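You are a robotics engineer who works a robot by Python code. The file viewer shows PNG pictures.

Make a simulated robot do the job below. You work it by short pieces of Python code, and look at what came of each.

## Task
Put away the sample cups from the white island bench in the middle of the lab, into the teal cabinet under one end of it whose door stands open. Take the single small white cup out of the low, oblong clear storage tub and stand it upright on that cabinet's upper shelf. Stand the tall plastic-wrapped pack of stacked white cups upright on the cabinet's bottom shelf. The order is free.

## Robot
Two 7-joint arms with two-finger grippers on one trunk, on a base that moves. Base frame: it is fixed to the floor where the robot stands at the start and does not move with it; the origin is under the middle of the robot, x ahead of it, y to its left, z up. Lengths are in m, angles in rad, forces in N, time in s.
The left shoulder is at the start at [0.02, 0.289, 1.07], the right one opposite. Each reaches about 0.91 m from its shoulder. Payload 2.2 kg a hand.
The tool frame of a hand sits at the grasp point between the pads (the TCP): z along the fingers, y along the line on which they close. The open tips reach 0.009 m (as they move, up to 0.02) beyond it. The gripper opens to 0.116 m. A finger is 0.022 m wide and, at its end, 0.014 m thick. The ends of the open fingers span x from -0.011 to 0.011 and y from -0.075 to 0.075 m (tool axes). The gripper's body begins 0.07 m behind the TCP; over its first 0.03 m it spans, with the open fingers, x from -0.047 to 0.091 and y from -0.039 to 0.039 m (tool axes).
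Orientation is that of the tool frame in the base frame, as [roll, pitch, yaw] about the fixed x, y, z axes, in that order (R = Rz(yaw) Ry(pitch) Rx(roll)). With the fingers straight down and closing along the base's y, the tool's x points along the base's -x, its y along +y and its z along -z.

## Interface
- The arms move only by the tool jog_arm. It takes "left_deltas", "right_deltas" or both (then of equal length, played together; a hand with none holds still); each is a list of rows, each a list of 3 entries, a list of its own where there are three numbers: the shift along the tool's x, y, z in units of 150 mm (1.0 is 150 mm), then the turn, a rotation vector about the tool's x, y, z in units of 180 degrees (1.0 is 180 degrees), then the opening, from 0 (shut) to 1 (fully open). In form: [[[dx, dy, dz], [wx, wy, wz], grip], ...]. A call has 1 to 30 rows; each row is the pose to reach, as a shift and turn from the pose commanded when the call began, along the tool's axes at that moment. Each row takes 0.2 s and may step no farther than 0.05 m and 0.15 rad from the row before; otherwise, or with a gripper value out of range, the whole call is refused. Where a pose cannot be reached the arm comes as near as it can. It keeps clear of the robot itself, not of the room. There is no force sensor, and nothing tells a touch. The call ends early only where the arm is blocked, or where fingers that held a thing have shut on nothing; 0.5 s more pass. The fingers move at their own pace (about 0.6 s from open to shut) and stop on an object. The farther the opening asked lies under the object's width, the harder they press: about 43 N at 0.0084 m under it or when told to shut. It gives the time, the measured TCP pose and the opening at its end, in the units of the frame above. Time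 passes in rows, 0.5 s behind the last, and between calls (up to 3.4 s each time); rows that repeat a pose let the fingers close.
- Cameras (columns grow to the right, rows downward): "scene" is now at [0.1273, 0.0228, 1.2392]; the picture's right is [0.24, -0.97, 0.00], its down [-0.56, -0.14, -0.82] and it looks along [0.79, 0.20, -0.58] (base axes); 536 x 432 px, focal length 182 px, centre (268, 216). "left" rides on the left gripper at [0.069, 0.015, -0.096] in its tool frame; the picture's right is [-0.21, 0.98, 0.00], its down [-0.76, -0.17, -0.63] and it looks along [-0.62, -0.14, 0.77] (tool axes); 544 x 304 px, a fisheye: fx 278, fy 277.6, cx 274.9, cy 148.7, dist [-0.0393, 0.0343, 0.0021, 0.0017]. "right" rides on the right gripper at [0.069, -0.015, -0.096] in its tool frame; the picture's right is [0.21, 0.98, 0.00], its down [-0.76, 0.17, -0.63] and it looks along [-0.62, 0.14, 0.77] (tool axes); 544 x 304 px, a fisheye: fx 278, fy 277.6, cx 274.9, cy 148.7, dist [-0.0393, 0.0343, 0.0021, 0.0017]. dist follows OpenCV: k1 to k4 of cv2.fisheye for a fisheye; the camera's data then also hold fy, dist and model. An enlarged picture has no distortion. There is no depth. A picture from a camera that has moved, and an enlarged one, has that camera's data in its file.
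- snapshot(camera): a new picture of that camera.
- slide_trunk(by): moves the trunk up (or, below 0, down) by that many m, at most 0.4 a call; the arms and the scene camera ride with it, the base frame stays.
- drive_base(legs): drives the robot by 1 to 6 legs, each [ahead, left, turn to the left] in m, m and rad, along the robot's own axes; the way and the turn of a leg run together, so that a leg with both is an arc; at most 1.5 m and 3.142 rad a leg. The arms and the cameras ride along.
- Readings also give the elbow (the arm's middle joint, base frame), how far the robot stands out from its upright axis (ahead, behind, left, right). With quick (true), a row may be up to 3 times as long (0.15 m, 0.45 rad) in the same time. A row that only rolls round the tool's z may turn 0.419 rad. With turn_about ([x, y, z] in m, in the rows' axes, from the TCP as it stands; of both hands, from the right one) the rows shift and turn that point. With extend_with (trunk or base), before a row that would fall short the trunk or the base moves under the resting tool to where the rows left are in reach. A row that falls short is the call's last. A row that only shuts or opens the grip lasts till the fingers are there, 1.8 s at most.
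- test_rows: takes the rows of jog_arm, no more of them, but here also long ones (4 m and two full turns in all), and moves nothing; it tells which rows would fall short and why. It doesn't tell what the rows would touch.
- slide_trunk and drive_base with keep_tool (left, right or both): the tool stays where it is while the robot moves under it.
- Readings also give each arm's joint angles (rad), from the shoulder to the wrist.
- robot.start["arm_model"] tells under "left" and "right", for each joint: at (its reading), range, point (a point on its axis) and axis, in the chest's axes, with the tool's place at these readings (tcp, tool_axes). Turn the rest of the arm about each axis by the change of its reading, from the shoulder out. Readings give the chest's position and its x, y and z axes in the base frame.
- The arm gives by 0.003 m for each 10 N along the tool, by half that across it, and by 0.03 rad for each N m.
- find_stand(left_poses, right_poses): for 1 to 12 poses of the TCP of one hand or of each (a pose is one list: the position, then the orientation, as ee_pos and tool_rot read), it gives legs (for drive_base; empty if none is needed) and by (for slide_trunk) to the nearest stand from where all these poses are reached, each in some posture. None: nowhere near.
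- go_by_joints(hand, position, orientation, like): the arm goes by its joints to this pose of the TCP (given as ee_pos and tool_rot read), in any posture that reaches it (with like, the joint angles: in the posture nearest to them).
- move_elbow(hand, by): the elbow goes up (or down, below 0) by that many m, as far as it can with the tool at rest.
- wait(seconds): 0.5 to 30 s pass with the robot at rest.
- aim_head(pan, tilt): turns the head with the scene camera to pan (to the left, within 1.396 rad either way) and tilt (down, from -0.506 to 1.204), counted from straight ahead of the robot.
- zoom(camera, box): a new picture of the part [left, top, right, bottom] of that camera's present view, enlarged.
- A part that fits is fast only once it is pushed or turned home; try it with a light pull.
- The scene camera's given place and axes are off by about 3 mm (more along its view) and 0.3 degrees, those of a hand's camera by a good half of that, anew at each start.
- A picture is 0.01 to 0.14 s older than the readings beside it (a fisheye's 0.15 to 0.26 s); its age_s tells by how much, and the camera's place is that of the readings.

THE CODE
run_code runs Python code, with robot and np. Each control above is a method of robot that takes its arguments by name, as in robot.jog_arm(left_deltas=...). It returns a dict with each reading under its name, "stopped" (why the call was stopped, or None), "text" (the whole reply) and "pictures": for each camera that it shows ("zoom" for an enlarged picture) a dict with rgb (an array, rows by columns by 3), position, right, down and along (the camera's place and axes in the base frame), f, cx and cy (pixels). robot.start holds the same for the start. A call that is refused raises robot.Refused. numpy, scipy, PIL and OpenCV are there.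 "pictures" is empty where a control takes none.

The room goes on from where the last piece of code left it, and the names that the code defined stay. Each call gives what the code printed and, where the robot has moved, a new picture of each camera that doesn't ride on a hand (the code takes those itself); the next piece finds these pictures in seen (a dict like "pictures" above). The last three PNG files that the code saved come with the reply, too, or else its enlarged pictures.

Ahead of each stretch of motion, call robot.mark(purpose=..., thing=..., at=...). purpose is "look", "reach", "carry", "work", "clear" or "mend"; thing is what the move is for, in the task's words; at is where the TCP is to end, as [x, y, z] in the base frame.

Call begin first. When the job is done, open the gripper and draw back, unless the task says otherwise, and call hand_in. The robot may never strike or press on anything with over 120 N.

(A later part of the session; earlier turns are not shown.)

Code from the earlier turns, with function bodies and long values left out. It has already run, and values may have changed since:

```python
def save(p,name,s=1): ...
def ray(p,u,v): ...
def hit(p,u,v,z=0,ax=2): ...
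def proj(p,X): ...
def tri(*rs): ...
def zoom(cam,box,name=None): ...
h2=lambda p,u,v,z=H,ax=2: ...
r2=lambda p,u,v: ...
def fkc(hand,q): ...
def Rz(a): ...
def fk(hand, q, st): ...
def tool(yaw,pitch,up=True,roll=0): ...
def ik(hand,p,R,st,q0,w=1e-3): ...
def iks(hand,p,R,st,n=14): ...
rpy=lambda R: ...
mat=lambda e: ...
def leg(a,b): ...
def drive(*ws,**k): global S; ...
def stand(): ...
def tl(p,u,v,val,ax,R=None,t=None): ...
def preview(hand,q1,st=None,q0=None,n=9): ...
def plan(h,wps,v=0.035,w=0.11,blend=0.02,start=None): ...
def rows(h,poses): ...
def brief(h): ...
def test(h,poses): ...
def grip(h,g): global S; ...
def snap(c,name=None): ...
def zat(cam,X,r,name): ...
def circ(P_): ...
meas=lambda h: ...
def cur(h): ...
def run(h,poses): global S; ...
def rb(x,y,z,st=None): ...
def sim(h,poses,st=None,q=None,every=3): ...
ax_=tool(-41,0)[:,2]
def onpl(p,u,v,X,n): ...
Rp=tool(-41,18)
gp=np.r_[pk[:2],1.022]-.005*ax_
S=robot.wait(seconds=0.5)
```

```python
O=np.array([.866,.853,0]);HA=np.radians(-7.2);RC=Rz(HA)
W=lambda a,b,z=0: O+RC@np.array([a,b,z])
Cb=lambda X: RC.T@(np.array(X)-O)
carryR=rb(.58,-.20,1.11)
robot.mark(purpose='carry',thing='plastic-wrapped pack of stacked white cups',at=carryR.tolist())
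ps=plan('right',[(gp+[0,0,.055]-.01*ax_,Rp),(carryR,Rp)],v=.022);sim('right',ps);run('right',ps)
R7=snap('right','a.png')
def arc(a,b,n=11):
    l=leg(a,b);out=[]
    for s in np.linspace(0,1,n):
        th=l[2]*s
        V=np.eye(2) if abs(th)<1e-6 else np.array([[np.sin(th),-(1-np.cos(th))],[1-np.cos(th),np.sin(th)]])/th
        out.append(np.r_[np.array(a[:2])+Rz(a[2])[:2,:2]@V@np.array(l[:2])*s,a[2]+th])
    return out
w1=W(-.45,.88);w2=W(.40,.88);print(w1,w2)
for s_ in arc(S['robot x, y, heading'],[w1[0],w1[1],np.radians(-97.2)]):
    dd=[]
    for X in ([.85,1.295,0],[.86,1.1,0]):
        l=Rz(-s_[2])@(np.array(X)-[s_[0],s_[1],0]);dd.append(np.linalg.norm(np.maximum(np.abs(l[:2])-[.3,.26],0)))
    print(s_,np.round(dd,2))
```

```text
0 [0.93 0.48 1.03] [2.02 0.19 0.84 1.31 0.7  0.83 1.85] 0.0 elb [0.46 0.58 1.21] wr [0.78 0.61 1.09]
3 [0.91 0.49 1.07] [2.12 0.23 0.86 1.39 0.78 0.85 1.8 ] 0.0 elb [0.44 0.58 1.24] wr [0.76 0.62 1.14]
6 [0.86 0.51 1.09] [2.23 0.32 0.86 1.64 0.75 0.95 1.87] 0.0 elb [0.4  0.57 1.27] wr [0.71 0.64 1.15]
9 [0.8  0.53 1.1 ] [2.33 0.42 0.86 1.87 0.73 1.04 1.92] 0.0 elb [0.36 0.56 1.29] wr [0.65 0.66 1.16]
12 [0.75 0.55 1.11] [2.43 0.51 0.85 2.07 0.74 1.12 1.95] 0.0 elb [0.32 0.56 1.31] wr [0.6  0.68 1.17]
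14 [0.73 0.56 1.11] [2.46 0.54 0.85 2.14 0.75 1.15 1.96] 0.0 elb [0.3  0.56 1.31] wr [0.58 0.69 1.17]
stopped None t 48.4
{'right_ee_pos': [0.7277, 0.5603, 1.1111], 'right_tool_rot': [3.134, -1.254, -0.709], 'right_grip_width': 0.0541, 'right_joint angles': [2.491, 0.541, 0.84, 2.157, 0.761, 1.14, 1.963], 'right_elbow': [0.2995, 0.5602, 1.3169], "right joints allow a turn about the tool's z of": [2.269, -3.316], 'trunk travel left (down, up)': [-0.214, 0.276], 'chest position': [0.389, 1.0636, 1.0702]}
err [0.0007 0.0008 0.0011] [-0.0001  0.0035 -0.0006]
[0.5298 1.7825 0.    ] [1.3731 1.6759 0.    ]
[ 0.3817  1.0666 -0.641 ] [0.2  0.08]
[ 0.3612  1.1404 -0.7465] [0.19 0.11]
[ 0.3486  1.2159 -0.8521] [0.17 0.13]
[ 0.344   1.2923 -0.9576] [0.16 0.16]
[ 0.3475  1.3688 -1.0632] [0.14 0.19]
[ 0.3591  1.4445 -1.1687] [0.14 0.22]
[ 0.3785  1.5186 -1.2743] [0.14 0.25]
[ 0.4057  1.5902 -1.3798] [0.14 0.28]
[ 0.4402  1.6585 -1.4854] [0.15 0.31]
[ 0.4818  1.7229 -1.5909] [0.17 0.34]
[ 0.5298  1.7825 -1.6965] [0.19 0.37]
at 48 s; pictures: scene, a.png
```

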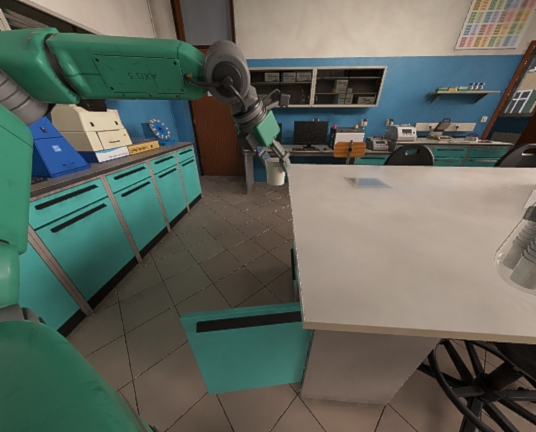

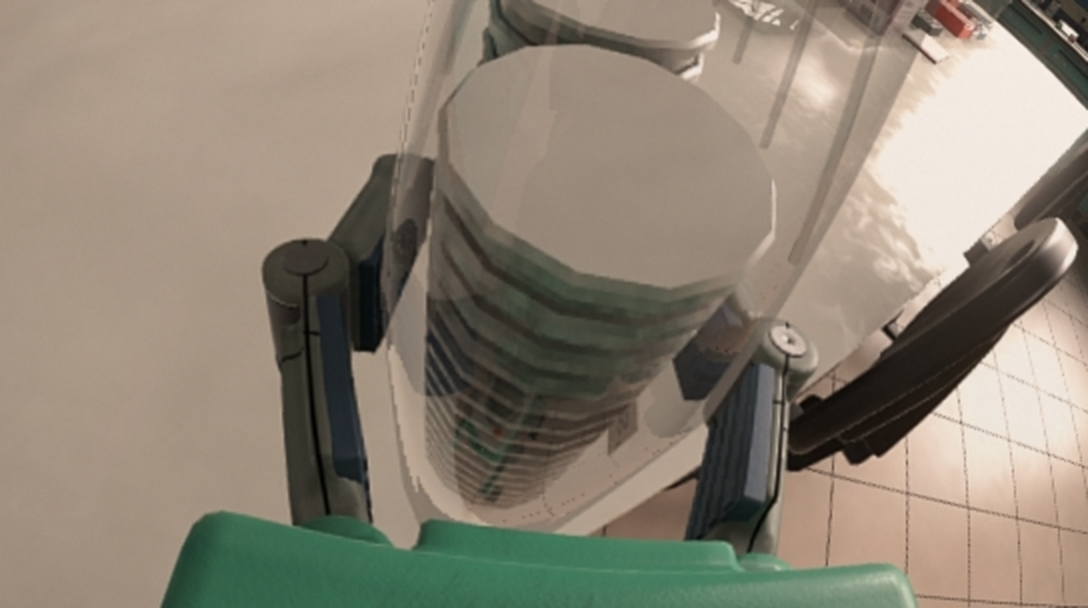

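```python
robot.mark(purpose='carry',thing='plastic-wrapped pack of stacked white cups',at=W(.22,-.12,.27).tolist())
drive((w1[0],w1[1],-97.2))
if not S['stopped']:
    drive((w2[0],w2[1],-97.2))
    S=robot.aim_head(pan=-0.12,tilt=0.85)
CMD={}
P4=snap('scene');Zk=zat('scene',W(.24,0,.42),85,'a.png')
```

```text
[[-0.63   0.436 -1.055]]
t: 53.0
left_ee_pos: [0.7884, 1.236, 1.147]
left_tool_rot: [-3.138, -0.649, -1.865]
left_grip_width: 0.0486
left_joint angles: [2.716, 0.857, 0.831, 1.937, 1.843, 1.056, 0.731]
left_elbow: [1.0741, 1.5855, 1.2949]
right_ee_pos: [0.287, 1.235, 1.111]
right_tool_rot: [3.137, -1.255, -1.742]
right_grip_width: 0.0541
right_joint angles: [2.492, 0.541, 0.84, 2.157, 0.763, 1.14, 1.963]
right_elbow: [0.064, 1.6056, 1.3138]
trunk travel left (down, up): [-0.214, 0.276]
robot x, y, heading: [0.5418, 1.7882, -1.675]
stands out: [0.604, 0.309, 0.633, 0.535]
chest position: [0.5447, 1.7832, 1.0698]
chest axes: [[-0.1053, -0.9944, -0.0036], [0.9944, -0.1053, -0.0011], [0.0007, -0.0037, 1.0]]
head pan, tilt: [0.599, 0.499]
cut short: leg 1
[[ 0.016  0.839 -0.021]]
t: 57.9
left_ee_pos: [1.58, 1.1257, 1.146]
left_tool_rot: [-3.138, -0.649, -1.883]
left_grip_width: 0.0486
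left_joint angles: [2.716, 0.857, 0.831, 1.937, 1.843, 1.056, 0.73]
left_elbow: [1.8725, 1.4701, 1.2919]
right_ee_pos: [1.0795, 1.1319, 1.1103]
right_tool_rot: [3.135, -1.253, -1.759]
right_grip_width: 0.0541
right_joint angles: [2.492, 0.541, 0.84, 2.157, 0.763, 1.14, 1.963]
right_elbow: [0.8633, 1.5067, 1.3134]
trunk travel left (down, up): [-0.214, 0.276]
robot x, y, heading: [1.3426, 1.6824, -1.695]
stands out: [0.604, 0.309, 0.633, 0.534]
chest position: [1.3452, 1.6779, 1.0699]
chest axes: [[-0.122, -0.9925, -0.0036], [0.9925, -0.122, -0.001], [0.0006, -0.0037, 1.0]]
head pan, tilt: [0.599, 0.499]
at 59 s; pictures: scene, a.png
```

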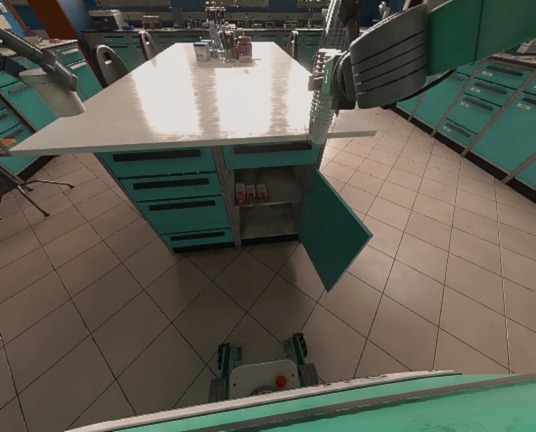

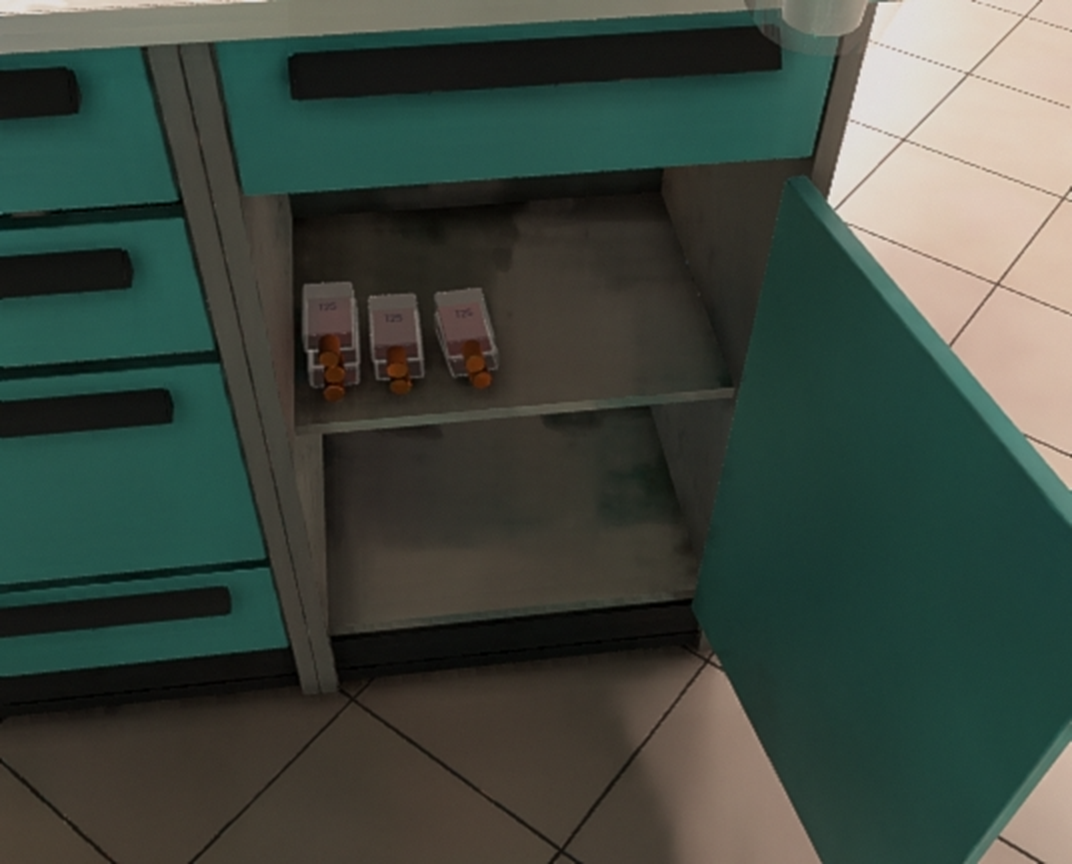

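```python
nb=RC[:,1];na=RC[:,0]
onb=lambda p,u,v,b:Cb(onpl(p,u,v,W(0,b),nb))
ona=lambda p,u,v,a:Cb(onpl(p,u,v,W(a,0),na))
onz=lambda p,u,v,z:Cb(h2(p,u,v,z))
print('cam',Cb(Zk['position']))
print('post feet',onz(Zk,304,695,0),onz(Zk,338,690,0),onz(Zk,701,652,0))
print('door tip',hit(P4,372,235,.695),hit(P4,329,291,.113))
for b_ in (0.01,0,-.01,-.02,-.03,-.04):
    print(b_,'bottom front',onb(Zk,330,628,b_),onb(Zk,694,590,b_),'shelf top',onb(Zk,296,425,b_),onb(Zk,732,388,b_),'under',onb(Zk,296,435,b_),'drawer',onb(Zk,244,195,b_),onb(Zk,812,156,b_))
print('handle',onb(Zk,293,99,.025),onb(Zk,781,68,.025))
for zz in (.40,.42,.44):print('back',onz(Zk,292,218,zz),onz(Zk,662,192,zz),'flask',onz(Zk,498,370,zz),onz(Zk,482,383,zz+.012))
print('bench edge',Cb(hit(P4,100,146,.9)),Cb(hit(P4,376,131,.9)))
L9=snap('left','a.png');R9=snap('right','b.png')
for u,v in [(225,343),(299,333),(262,364),(212,380),(315,365)]:
    X=hit(P4,u,v,.1);print(Rz(1.695)@(X-[1.3426,1.6824,0]))
```

```text
cam [0.3633 0.7608 1.2202]
post feet [0.5202 0.0047 0.    ] [0.4789 0.0024 0.    ] [ 0.0249 -0.0007  0.    ]
door tip [0.8776 1.2892 0.695 ] [0.8784 1.283  0.113 ]
0.01 bottom front [0.4726 0.01   0.1438] [0.0556 0.01   0.1509] shelf top [0.4668 0.01   0.4695] [0.0603 0.01   0.4718] under [0.4686 0.01   0.4566] drawer [0.4724 0.01   0.7167] [0.0346 0.01   0.7183]
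0 bottom front [0.474  0.     0.1295] [0.0515 0.     0.1367] shelf top [0.4682 0.     0.4595] [ 0.0563 -0.      0.4619] under [0.47   0.     0.4464] drawer [0.4739 0.     0.7099] [0.0302 0.     0.7117]
-0.01 bottom front [ 0.4755 -0.01    0.1151] [ 0.0474 -0.01    0.1225] shelf top [ 0.4696 -0.01    0.4495] [ 0.0523 -0.01    0.4519] under [ 0.4714 -0.01    0.4362] drawer [ 0.4753 -0.01    0.7032] [ 0.0259 -0.01    0.705 ]
-0.02 bottom front [ 0.4769 -0.02    0.1008] [ 0.0433 -0.02    0.1082] shelf top [ 0.471  -0.02    0.4395] [ 0.0482 -0.02    0.4419] under [ 0.4728 -0.02    0.4261] drawer [ 0.4768 -0.02    0.6965] [ 0.0215 -0.02    0.6983]
-0.03 bottom front [ 0.4784 -0.03    0.0865] [ 0.0392 -0.03    0.094 ] shelf top [ 0.4724 -0.03    0.4295] [ 0.0442 -0.03    0.432 ] under [ 0.4742 -0.03    0.4159] drawer [ 0.4782 -0.03    0.6898] [ 0.0171 -0.03    0.6916]
-0.04 bottom front [ 0.4799 -0.04    0.0721] [ 0.0351 -0.04    0.0797] shelf top [ 0.4737 -0.04    0.4195] [ 0.0402 -0.04    0.422 ] under [ 0.4756 -0.04    0.4057] drawer [ 0.4797 -0.04    0.6831] [ 0.0127 -0.04    0.6849]
handle [0.4244 0.025  0.801 ] [0.0793 0.025  0.8026]
back [ 0.4825 -0.4081  0.4   ] [ 0.0319 -0.4105  0.4   ] flask [ 0.2674 -0.1163  0.4   ] [ 0.2871 -0.0861  0.412 ]
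back [ 0.4796 -0.3796  0.42  ] [ 0.04  -0.382  0.42 ] flask [ 0.2697 -0.0949  0.42  ] [ 0.289  -0.0651  0.432 ]
back [ 0.4767 -0.3511  0.44  ] [ 0.0481 -0.3534  0.44  ] flask [ 0.272  -0.0735  0.44  ] [ 0.2909 -0.0442  0.452 ]
bench edge [0.8793 0.0909 0.9   ] [-0.1452  0.0874  0.9   ]
[0.2696 0.1951 0.1   ]
[ 0.2682 -0.1878  0.1   ]
[0.1653 0.0165 0.1   ]
[0.1354 0.2488 0.1   ]
[ 0.1322 -0.234   0.1   ]
at 59 s; pictures: a.png, b.png
```

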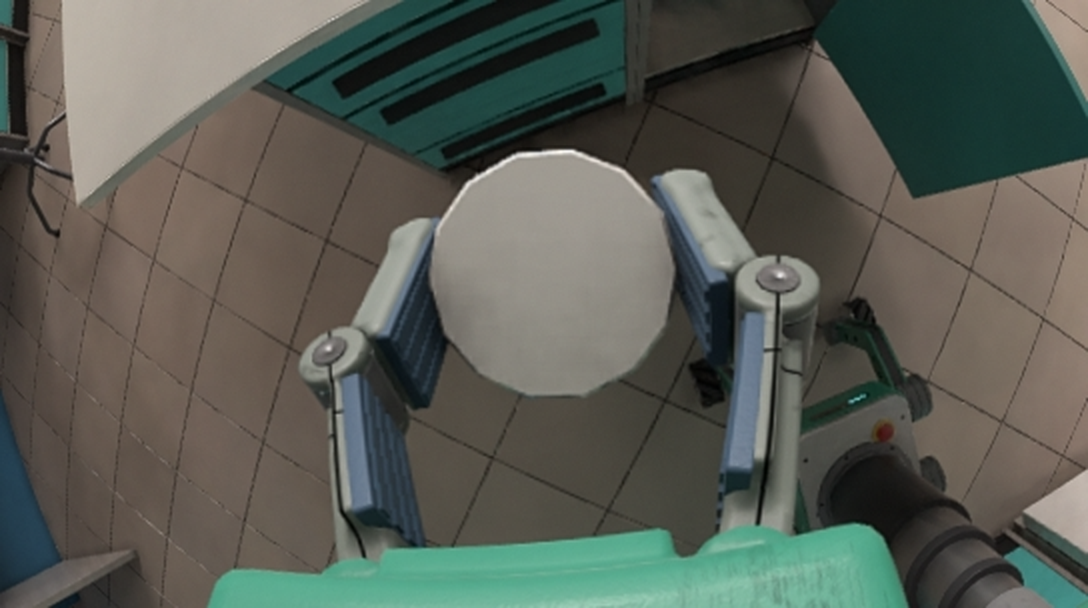

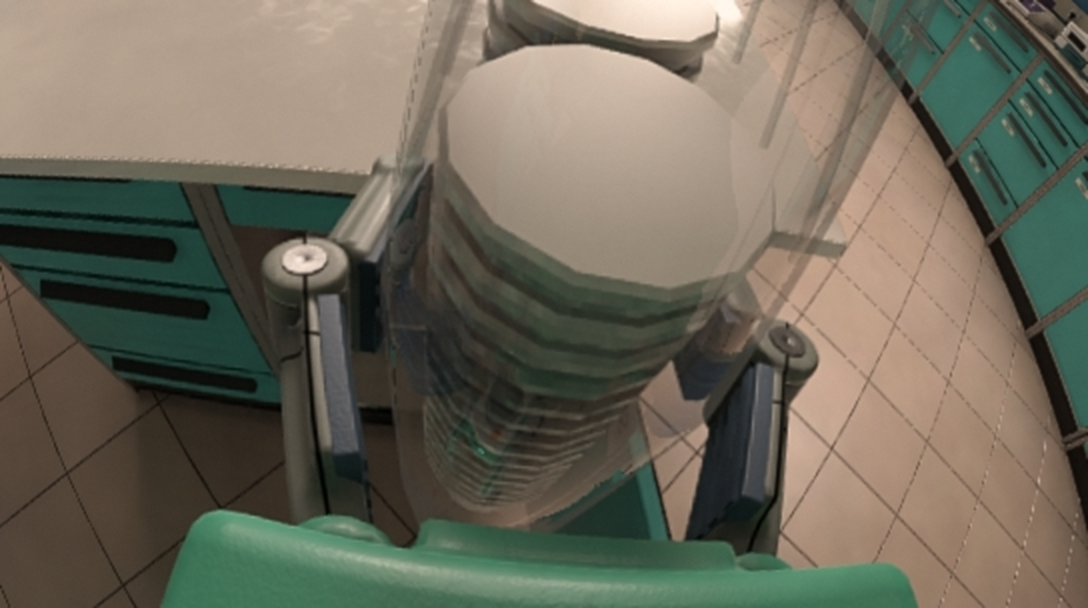

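```python
robot.mark(purpose='carry',thing='small white cup',at=W(.16,-.10,.47).tolist())
S=robot.slide_trunk(by=-0.212);print(S['text']);CMD={}
P5=snap('scene');Zk2=zat('scene',W(.24,0,.42),90,'a.png');L10=snap('left');Zl10=zoom('left',[290,0,470,110],'b.png')
```

```text
t: 62.5
left_ee_pos: [1.5786, 1.126, 0.936]
left_tool_rot: [-3.138, -0.649, -1.883]
left_grip_width: 0.0486
left_joint angles: [2.716, 0.855, 0.829, 1.936, 1.845, 1.054, 0.73]
left_elbow: [1.8715, 1.4706, 1.0823]
right_ee_pos: [1.0787, 1.1313, 0.8995]
right_tool_rot: [3.138, -1.253, -1.76]
right_grip_width: 0.0541
right_joint angles: [2.492, 0.541, 0.84, 2.155, 0.763, 1.138, 1.962]
right_elbow: [0.8639, 1.5067, 1.1063]
trunk travel left (down, up): [-0.002, 0.488]
robot x, y, heading: [1.3424, 1.6824, -1.695]
stands out: [0.604, 0.309, 0.633, 0.535]
chest position: [1.3452, 1.6772, 0.8592]
chest axes: [[-0.1221, -0.9925, -0.0036], [0.9925, -0.1221, -0.0008], [0.0004, -0.0037, 1.0]]
head pan, tilt: [-0.119, 0.848]
at 63 s; pictures: scene, a.png, b.png
```

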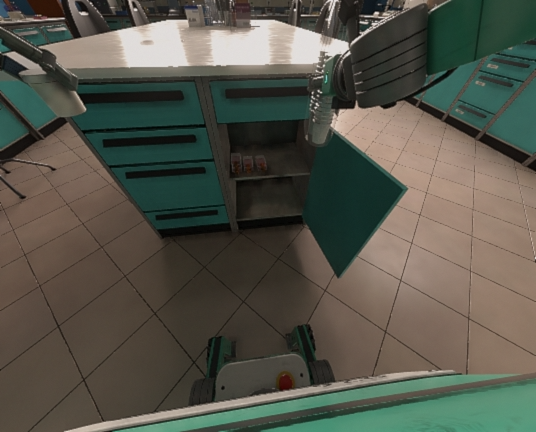

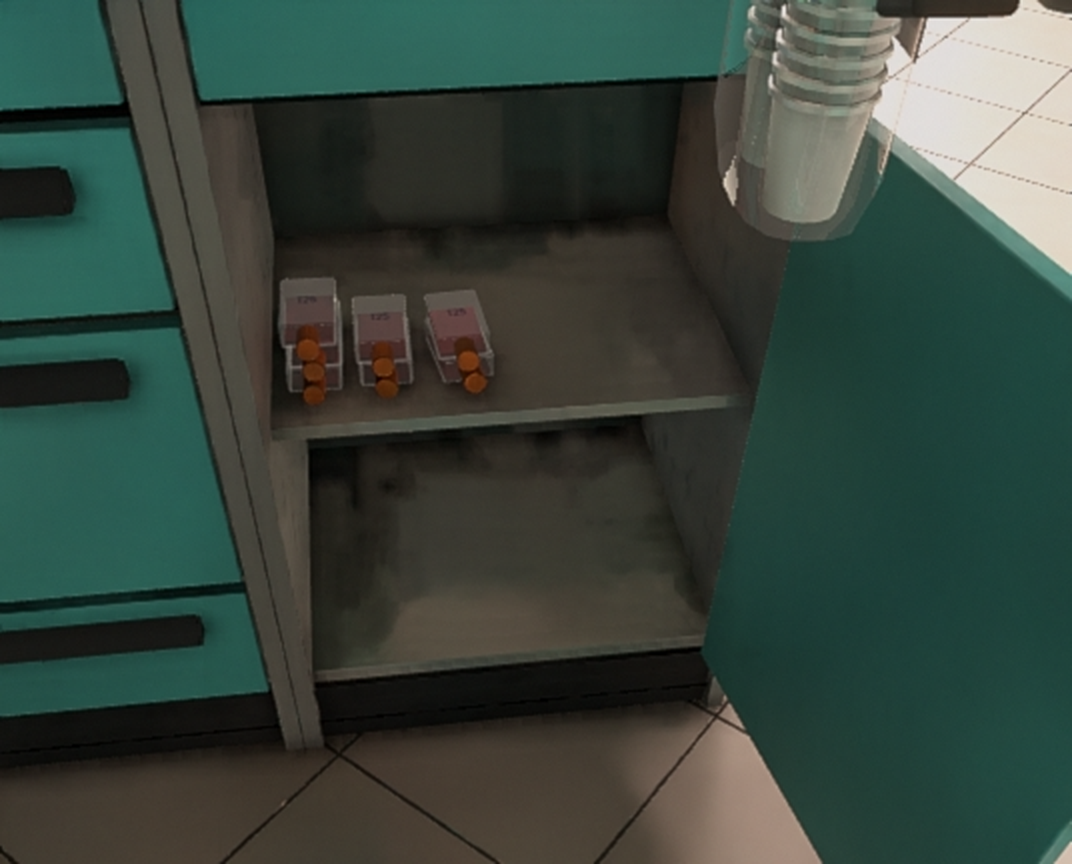

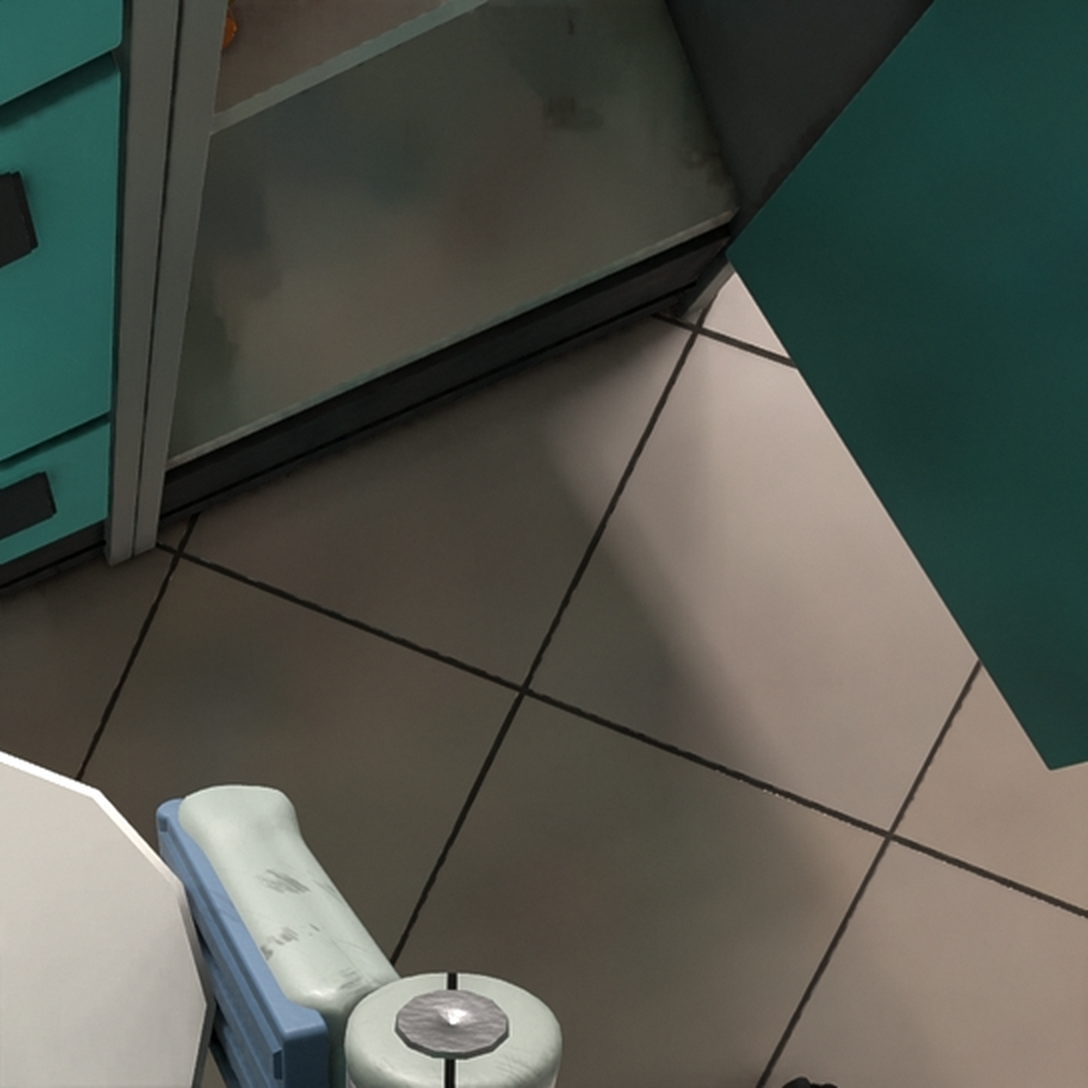

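```python
def tric(*rs):
    X,e=tri(*rs);return Cb(X),e
def edge(*rs):
    A=[];b_=[]
    for o,d in rs:
        o=Cb(o)[1:];d=(RC.T@d)[1:];n=np.array([-d[1],d[0]])/np.linalg.norm(d);A.append(n);b_.append(n@o)
    A=np.array(A);x=np.linalg.lstsq(A,np.array(b_),rcond=None)[0];return x,A@x-b_
print('tile',tric(r2(Zk,352,699),r2(Zk2,339,755),r2(Zl10,179,552)),onz(Zk,352,699,0),onz(Zk2,339,755,0),onz(Zl10,179,552,0))
print('shelf top',edge(r2(Zk,400,416),r2(Zk2,400,419),r2(Zl10,350,47)),edge(r2(Zk,400,416),r2(Zk2,400,419)))
print('shelf under',edge(r2(Zk,400,427),r2(Zk2,400,433),r2(Zl10,350,66)))
print('bottom top',edge(r2(Zk,500,611),r2(Zk2,500,655),r2(Zl10,400,351)),'under',edge(r2(Zk,500,619),r2(Zk2,500,666),r2(Zl10,400,366)))
print('drawer',tric(r2(Zk,244,195),r2(Zk2,200,101)),tric(r2(Zk,244,195),r2(Zk2,200,106)))
print('cap',tric(r2(Zk,481,380),r2(Zk2,475,383)),'flask',tric(r2(Zk,497,369),r2(Zk2,493,373)))
print('back',tric(r2(Zk,662,192),r2(Zk2,668,216)))
print('door hinge inner bottom',tric(r2(Zk,692,606),r2(Zk2,702,654),r2(Zl10,726,256)),'tip',tric(ray(P5,338,277),r2(Zl10,1052,770)))
print('pack bottom',[Cb(onpl(Zk2,u,v,np.array(S['right_ee_pos'])+.04*nb,nb)) for u,v in [(800,240)]])
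```

```text
tile (array([0.459 , 0.0276, 0.0162]), [0.002, 0.0023, 0.0029]) [0.4622 0.017  0.    ] [0.4609 0.0185 0.    ] [0.4534 0.0206 0.    ]
shelf top (array([-0.0484,  0.4103]), array([ 0.0012, -0.0007, -0.0005])) (array([-0.0583,  0.4021]), array([0., 0.]))
shelf under (array([-0.0503,  0.3932]), array([ 0.001 , -0.0006, -0.0004]))
bottom top (array([-0.02  ,  0.1042]), array([-0.0009,  0.0006,  0.0003])) under (array([-0.0142,  0.0937]), array([ 0.0005, -0.0003, -0.0002]))
drawer (array([0.4736, 0.0007, 0.7104]), [0.0002, 0.0002]) (array([ 0.4755, -0.0106,  0.7028]), [0.0001, 0.0001])
cap (array([ 0.2878, -0.0865,  0.4158]), [0.0002, 0.0002]) flask (array([ 0.2695, -0.102 ,  0.4149]), [0.0005, 0.0005])
back (array([ 0.0305, -0.4147,  0.397 ]), [0.0002, 0.0002])
door hinge inner bottom (array([0.0557, 0.0172, 0.1241]), [0.0031, 0.0021, 0.001]) tip (array([-0.0229,  0.4387,  0.13  ]), [0.0026, 0.0026])
pack bottom [array([0.1856, 0.3428, 0.777 ])]
at 63 s; pictures: none, as the robot has not moved
```

```python
sc=W(.08,.755);stC=[sc[0],sc[1],np.radians(-125.2),.859]
def xfer(p_,R_,stA,stB):
    Rr=Rz(stB[2]-stA[2]);return Rr@(p_-[stA[0],stA[1],0])+[stB[0],stB[1],0],Rr@R_
preC=W(.168,.08,.495);RpreC=tool(-104,51)
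pn,Rn=xfer(preC,RpreC,stC,stand());print(Cb(pn))
def simc(h,poses,st=None,q=None,every=3):
    st=stand() if st is None else st;q=np.array(S[h+'_joint angles']) if q is None else q
    for i,(p_,R_,g) in enumerate(poses):
        q,e=ik(h,p_,R_,st,q,w=3e-3)
        if i%every==0 or i==len(poses)-1:
            pts=fk(h,q,st)[2];print(i,np.round(Cb(p_),2),np.round(q,2),round(e,4),'elb',np.round(Cb(pts[3]),2),'wr',np.round(Cb(pts[5]),3))
    return q
psL=plan('left',[(pn,Rn)],v=.035);q=simc('left',psL);test('left',psL)
q=simc('left',plan('left',[(W(.15,-.115,.475),tool(-104,49))],start=(preC,RpreC)),stC,q,2)
for s_ in arc(S['robot x, y, heading'],stC[:3],6):
    l=Rz(-s_[2])@(W(-.023,.44)-[s_[0],s_[1],0]);print('door tip in robot',l[:2],'pack',Cb(xfer(*meas('right'),stand(),s_)[0]),'cup',Cb(xfer(pn,Rn,stand(),s_)[0]))
```

```text
[0.7641 0.3285 0.495 ]
0 [0.68 0.36 0.92] [2.7  0.87 0.8  1.95 1.81 1.04 0.75] 0.0 elb [0.92 0.74 1.08] wr [0.696 0.483 1.09 ]
3 [0.69 0.35 0.83] [2.62 0.9  0.68 2.08 1.53 0.93 1.03] 0.0 elb [0.93 0.72 1.06] wr [0.7   0.479 0.997]
6 [0.71 0.35 0.73] [2.43 0.91 0.61 2.14 1.17 0.88 1.38] 0.0 elb [0.93 0.69 1.02] wr [0.705 0.473 0.896]
9 [0.74 0.34 0.63] [2.17 0.9  0.61 2.09 0.85 0.9  1.69] 0.0 elb [0.93 0.65 0.98] wr [0.71  0.465 0.795]
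12 [0.76 0.33 0.53] [1.88 0.84 0.64 1.95 0.62 0.91 1.94] 0.0 elb [0.91 0.61 0.92] wr [0.715 0.454 0.693]
14 [0.76 0.33 0.5 ] [1.78 0.82 0.66 1.88 0.57 0.91 2.02] 0.0 elb [0.91 0.6  0.89] wr [0.717 0.45  0.656]
15 every row is in reach
0 [0.17 0.07 0.49] [1.77 0.81 0.66 1.84 0.58 0.89 2.01] 0.0 elb [0.42 0.25 0.89] wr [0.182 0.199 0.655]
2 [0.16 0.01 0.49] [1.74 0.75 0.66 1.64 0.66 0.75 1.93] 0.0 elb [0.4  0.24 0.89] wr [0.178 0.146 0.648]
4 [ 0.16 -0.05  0.48] [1.69 0.65 0.65 1.37 0.81 0.6  1.79] 0.0 elb [0.36 0.24 0.87] wr [0.172 0.085 0.64 ]
6 [ 0.15 -0.1   0.48] [1.61 0.55 0.64 1.07 1.06 0.46 1.57] 0.0 elb [0.33 0.24 0.85] wr [0.167 0.031 0.633]
7 [ 0.15 -0.12  0.48] [1.58 0.53 0.65 1.   1.13 0.43 1.49] 0.0 elb [0.32 0.24 0.84] wr [0.166 0.02  0.632]
door tip in robot [ 0.442  -0.3923] pack [0.1761 0.3028 0.8995] cup [0.7641 0.3285 0.495 ]
door tip in robot [ 0.4368 -0.2988] pack [0.0682 0.2878 0.8995] cup [0.6558 0.2558 0.495 ]
door tip in robot [ 0.4225 -0.2062] pack [-0.0408  0.2834  0.8995] cup [0.5409 0.1941 0.495 ]
door tip in robot [ 0.3991 -0.1155] pack [-0.1496  0.2897  0.8995] cup [0.4205 0.1439 0.495 ]
door tip in robot [ 0.367  -0.0275] pack [-0.2573  0.3067  0.8995] cup [0.2958 0.1058 0.495 ]
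door tip in robot [0.3265 0.0569] pack [-0.3628  0.3341  0.8995] cup [0.168 0.08  0.495]
at 63 s; pictures: scene
```

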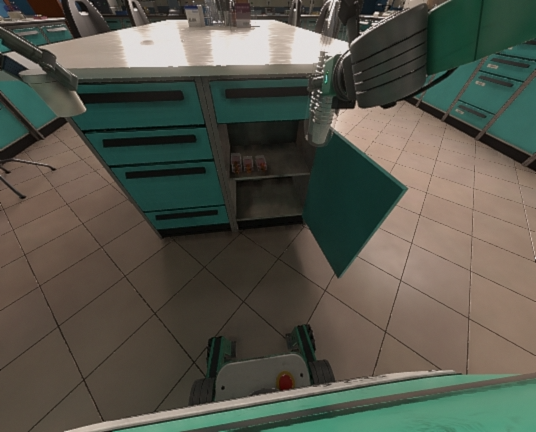

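```python
robot.mark(purpose='carry',thing='small white cup',at=W(.15,-.115,.46).tolist())
run('left',psL)
print(Cb(S['left_elbow']))
if not S['stopped']:
    sc=W(.09,.755);drive((sc[0],sc[1],-125.2));CMD={}
print(Cb(S['left_ee_pos']),Cb(S['left_elbow']),Cb(stand()[:2]+[0]))
P6=snap('scene');Zk3=zat('scene',W(.24,0,.42),110,'a.png');L11=snap('left','b.png')
```

```text
stopped None t 66.6
{'left_ee_pos': [1.6655, 1.0847, 0.4947], 'left_tool_rot': [-3.14, -0.677, -1.329], 'left_grip_width': 0.0486, 'left_joint angles': [1.812, 0.792, 0.621, 1.902, 0.567, 0.913, 2.058], 'left_elbow': [1.8416, 1.3326, 0.8988], "left joints allow a turn about the tool's z of": [4.189, -1.396], 'trunk travel left (down, up)': [-0.002, 0.488], 'chest position': [1.3452, 1.6767, 0.8591]}
err [ 0.0003  0.0016 -0.0003] [ 0.0039 -0.0003 -0.003 ]
[0.9078 0.5981 0.8988]
[[ 0.193 -0.242 -0.49 ]]
t: 69.1
left_ee_pos: [1.0665, 0.9103, 0.4946]
left_tool_rot: [3.14, -0.678, -1.807]
left_grip_width: 0.0486
left_joint angles: [1.813, 0.794, 0.621, 1.904, 0.567, 0.911, 2.056]
left_elbow: [1.3363, 1.048, 0.9001]
right_ee_pos: [0.5674, 1.2224, 0.8985]
right_tool_rot: [3.138, -1.252, -2.238]
right_grip_width: 0.0541
right_joint angles: [2.492, 0.541, 0.84, 2.157, 0.761, 1.14, 1.963]
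right_elbow: [0.5471, 1.6532, 1.1053]
trunk travel left (down, up): [-0.003, 0.487]
robot x, y, heading: [1.0522, 1.5848, -2.173]
stands out: [0.604, 0.309, 0.621, 0.535]
chest position: [1.0547, 1.5838, 0.8585]
chest axes: [[-0.565, -0.8251, -0.0041], [0.8251, -0.565, -0.0008], [-0.0017, -0.0038, 1.0]]
head pan, tilt: [-0.119, 0.848]
[0.1917 0.082  0.4946] [0.4422 0.2524 0.9001] [0.093  0.7494 0.    ]
at 69 s; pictures: scene, a.png, b.png
```

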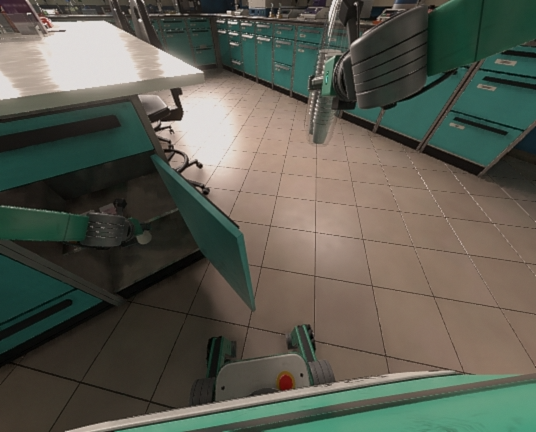

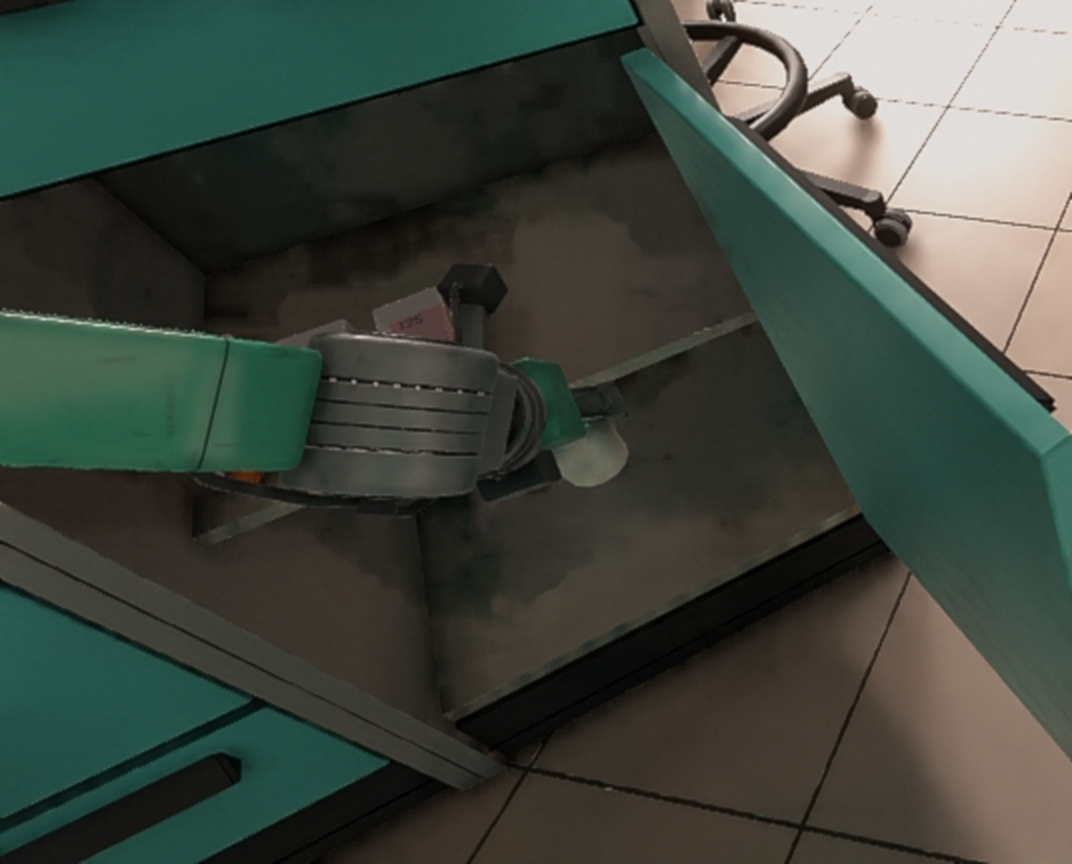

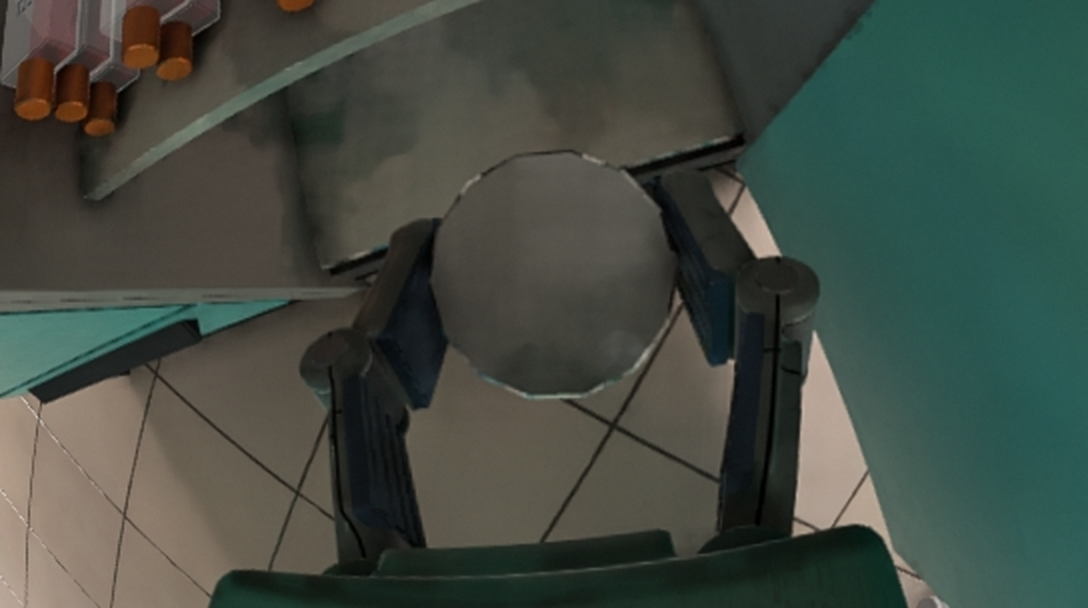

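```python
def bright(q,name,g=.55):
    im=(255*(q['rgb']/255.)**g).astype(np.uint8);save({'rgb':im},name,2)
Za=zoom('left',[30,0,170,110]);bright(Za,'a.png')
Zb=zoom('left',[140,100,220,180]);bright(Zb,'b.png')
Zc_=zoom('left',[315,45,395,125]);bright(Zc_,'c.png')
```

```text
at 69 s; pictures: a.png, b.png, c.png
```

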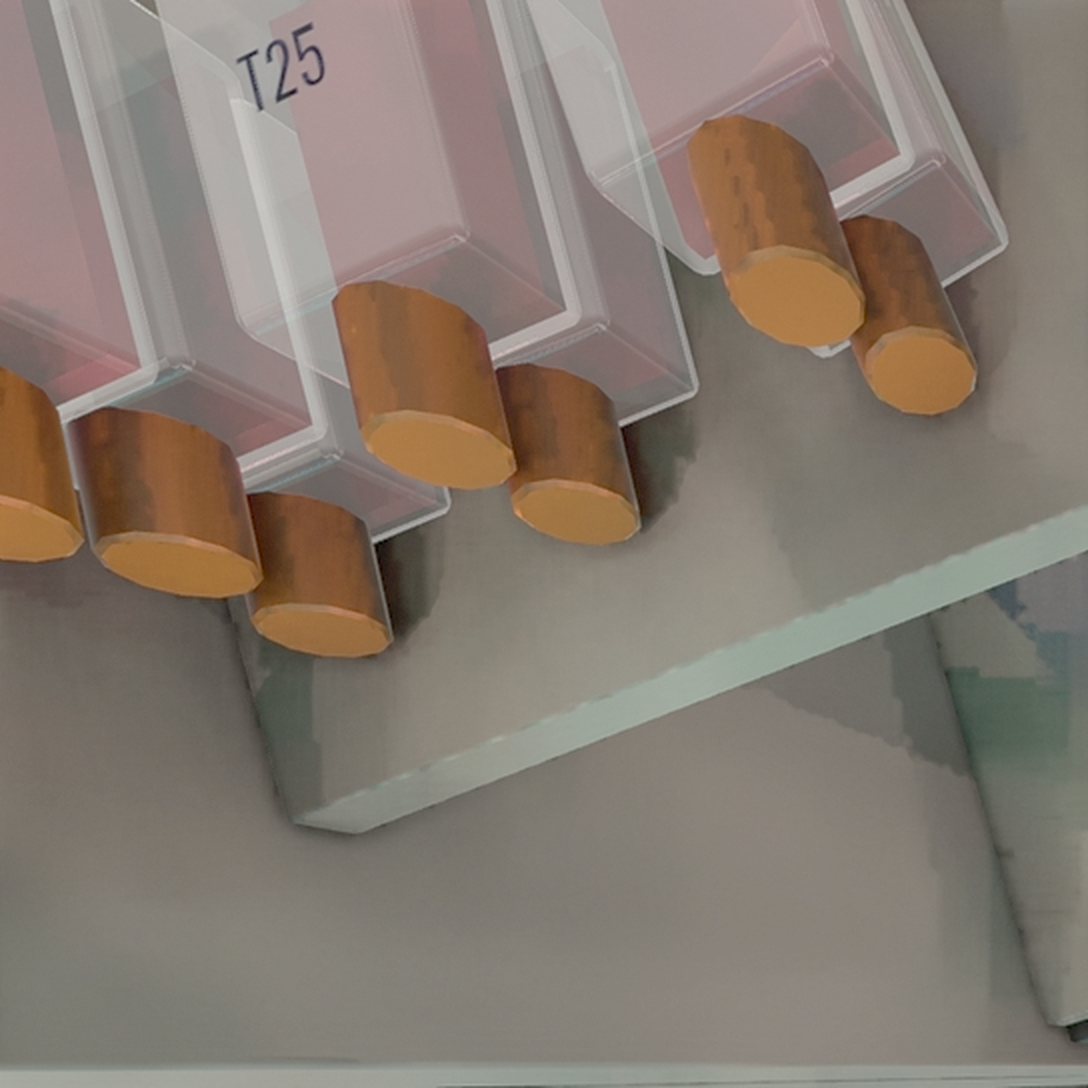

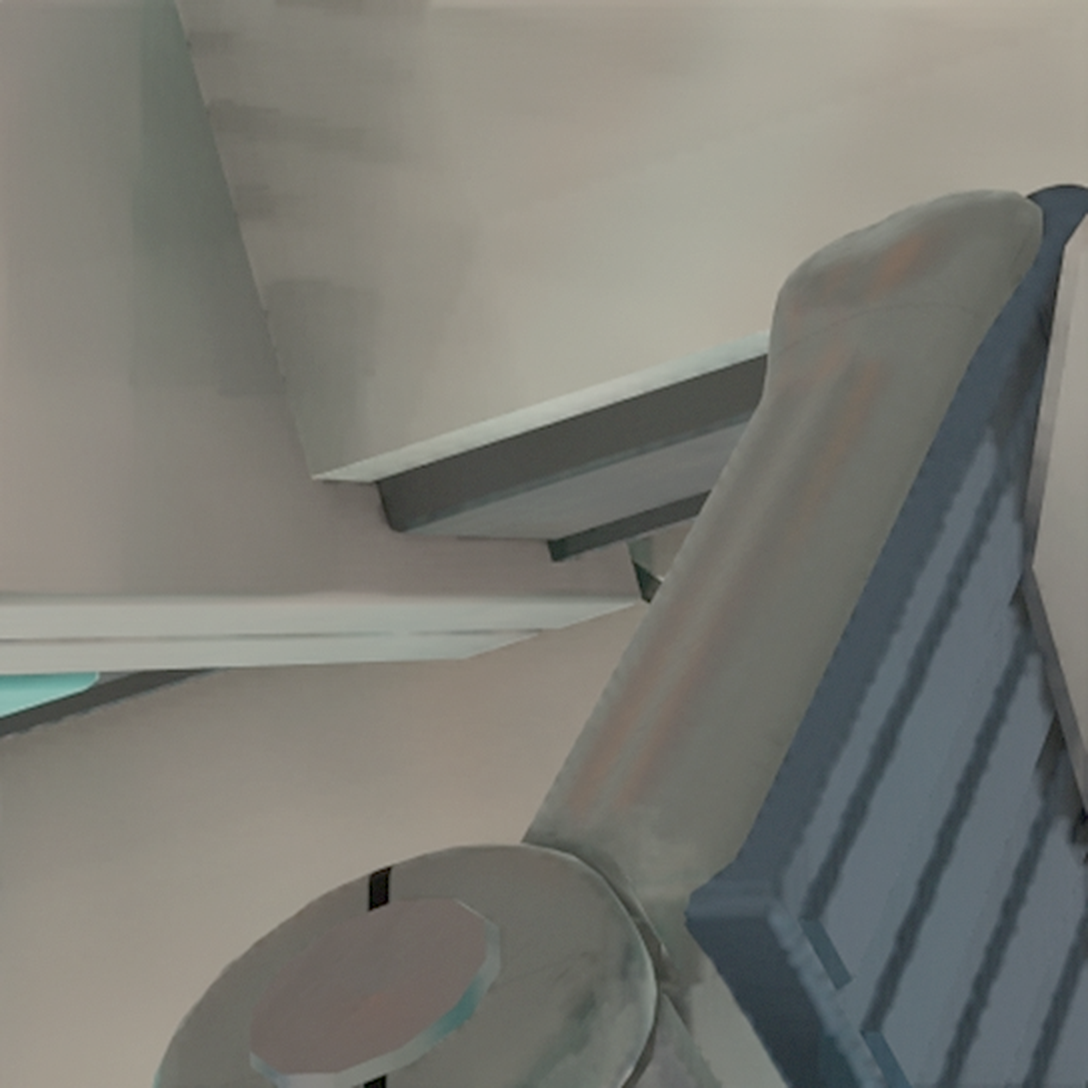

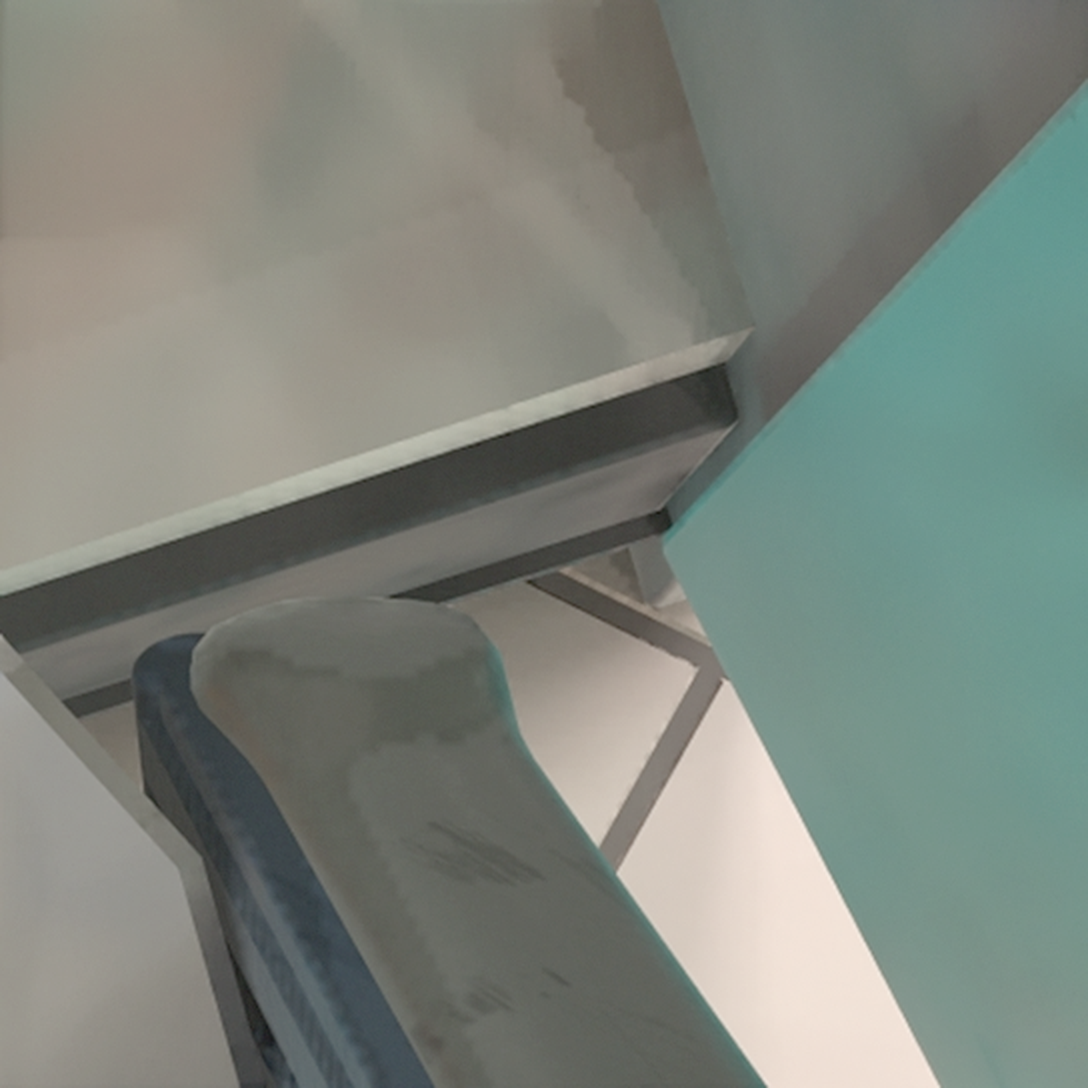

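```python
fl=onz(Zb,640,603,0);fr=onz(Zc_,645,604,0);print('feet',fl,fr,'cam',Cb(Zb['position']))
for a_ in (fl[0],.478,.482):
    print(a_,'upper',ona(Za,293,822,a_),ona(Za,356,833,a_),'bottom',ona(Zb,311,477,a_),ona(Zb,377,482,a_))
for zz in (.1,.11,.12):print(zz,onz(Zb,311,477,zz),onz(Zc_,753,325,zz))
print('upper corner',tric(r2(Za,293,822),r2(Zk3,194,538),r2(Zk2,272,429),r2(Zk,294,425)))
print('bottom corner',tric(r2(Zb,311,477),r2(Zk3,443,713),r2(Zk2,313,673),r2(Zk,329,628)))
print('cap',tric(r2(Zk,481,380),r2(Zk2,475,383),r2(Za,921,371)))
print('edge up',edge(r2(Za,1080,512),r2(Zk3,700,331)),edge(r2(Za,1080,556),r2(Zk3,700,344)))
print('edge bottom',edge(r2(Zc_,400,440),r2(Zk3,700,583)))
print('drawer',edge(r2(Zk,500,177),r2(Zk2,500,86),r2(Zk3,300,115)),onb(Zk3,300,115,0),onb(Zk3,300,120,-.004))
```

```text
feet [0.4705 0.0065 0.    ] [0.0219 0.0014 0.    ] cam [0.1785 0.0898 0.6122]
0.4704556148212982 upper [ 0.4705 -0.054   0.3993] [ 0.4705 -0.0541  0.387 ] bottom [ 0.4705 -0.0157  0.1056] [ 0.4705 -0.0156  0.0854]
0.478 upper [ 0.478  -0.0578  0.3938] [ 0.478  -0.0578  0.3812] bottom [ 0.478  -0.0185  0.0925] [ 0.478  -0.0183  0.0718]
0.482 upper [ 0.482  -0.0597  0.3909] [ 0.482  -0.0598  0.3781] bottom [ 0.482  -0.0199  0.0855] [ 0.482  -0.0198  0.0646]
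0.1 [ 0.4737 -0.0169  0.1   ] [ 0.0204 -0.0207  0.1   ]
0.11 [ 0.4679 -0.0148  0.11  ] [ 0.0235 -0.0186  0.11  ]
0.12 [ 0.4621 -0.0127  0.12  ] [ 0.0266 -0.0164  0.12  ]
upper corner (array([ 0.4773, -0.0587,  0.3991]), [0.0045, 0.0025, 0.0016, 0.0017])
bottom corner (array([ 0.4764, -0.0184,  0.1046]), [0.0051, 0.0049, 0.0007, 0.0016])
cap (array([ 0.2864, -0.0929,  0.4086]), [0.0013, 0.0023, 0.0035])
edge up (array([-0.0406,  0.4214]), array([0., 0.])) (array([-0.043 ,  0.4053]), array([-0., -0.]))
edge bottom (array([-0.0168,  0.1163]), array([-0., -0.]))
drawer (array([0.0012, 0.7122]), array([-0.0003, -0.0008,  0.001 ])) [ 0.2152 -0.      0.7128] [ 0.218  -0.004   0.7082]
at 69 s; pictures: none, as the robot has not moved
```

```python
ps=plan('left',[(W(.163,-.025,.487),tool(-104,49))],v=.015);run('left',ps)
print(Cb(S['left_ee_pos']),Cb(S['left_elbow']))
L12=snap('left');bright(L12,'a.png')
Za2=zat('left',W(.38,-.08,.40),75,None);bright(Za2,'b.png')
Zk4=zat('scene',W(.2,0,.52),80,None);bright(Zk4,'c.png')
```

```text
stopped None t 71.6
{'left_ee_pos': [1.0265, 0.8079, 0.4885], 'left_tool_rot': [3.138, -0.715, -1.81], 'left_grip_width': 0.0486, 'left_joint angles': [1.731, 0.646, 0.649, 1.492, 0.73, 0.679, 1.897], 'left_elbow': [1.2803, 1.0417, 0.8807], "left joints allow a turn about the tool's z of": [6.283, -2.094], 'trunk travel left (down, up)': [-0.003, 0.487], 'chest position': [1.0548, 1.5834, 0.8585]}
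err [0.0019 0.0001 0.0015] [0.0012 0.0025 0.0028]
[ 0.1649 -0.0246  0.4885] [0.3874 0.2391 0.8807]
at 72 s; pictures: scene, a.png, b.png, c.png
```

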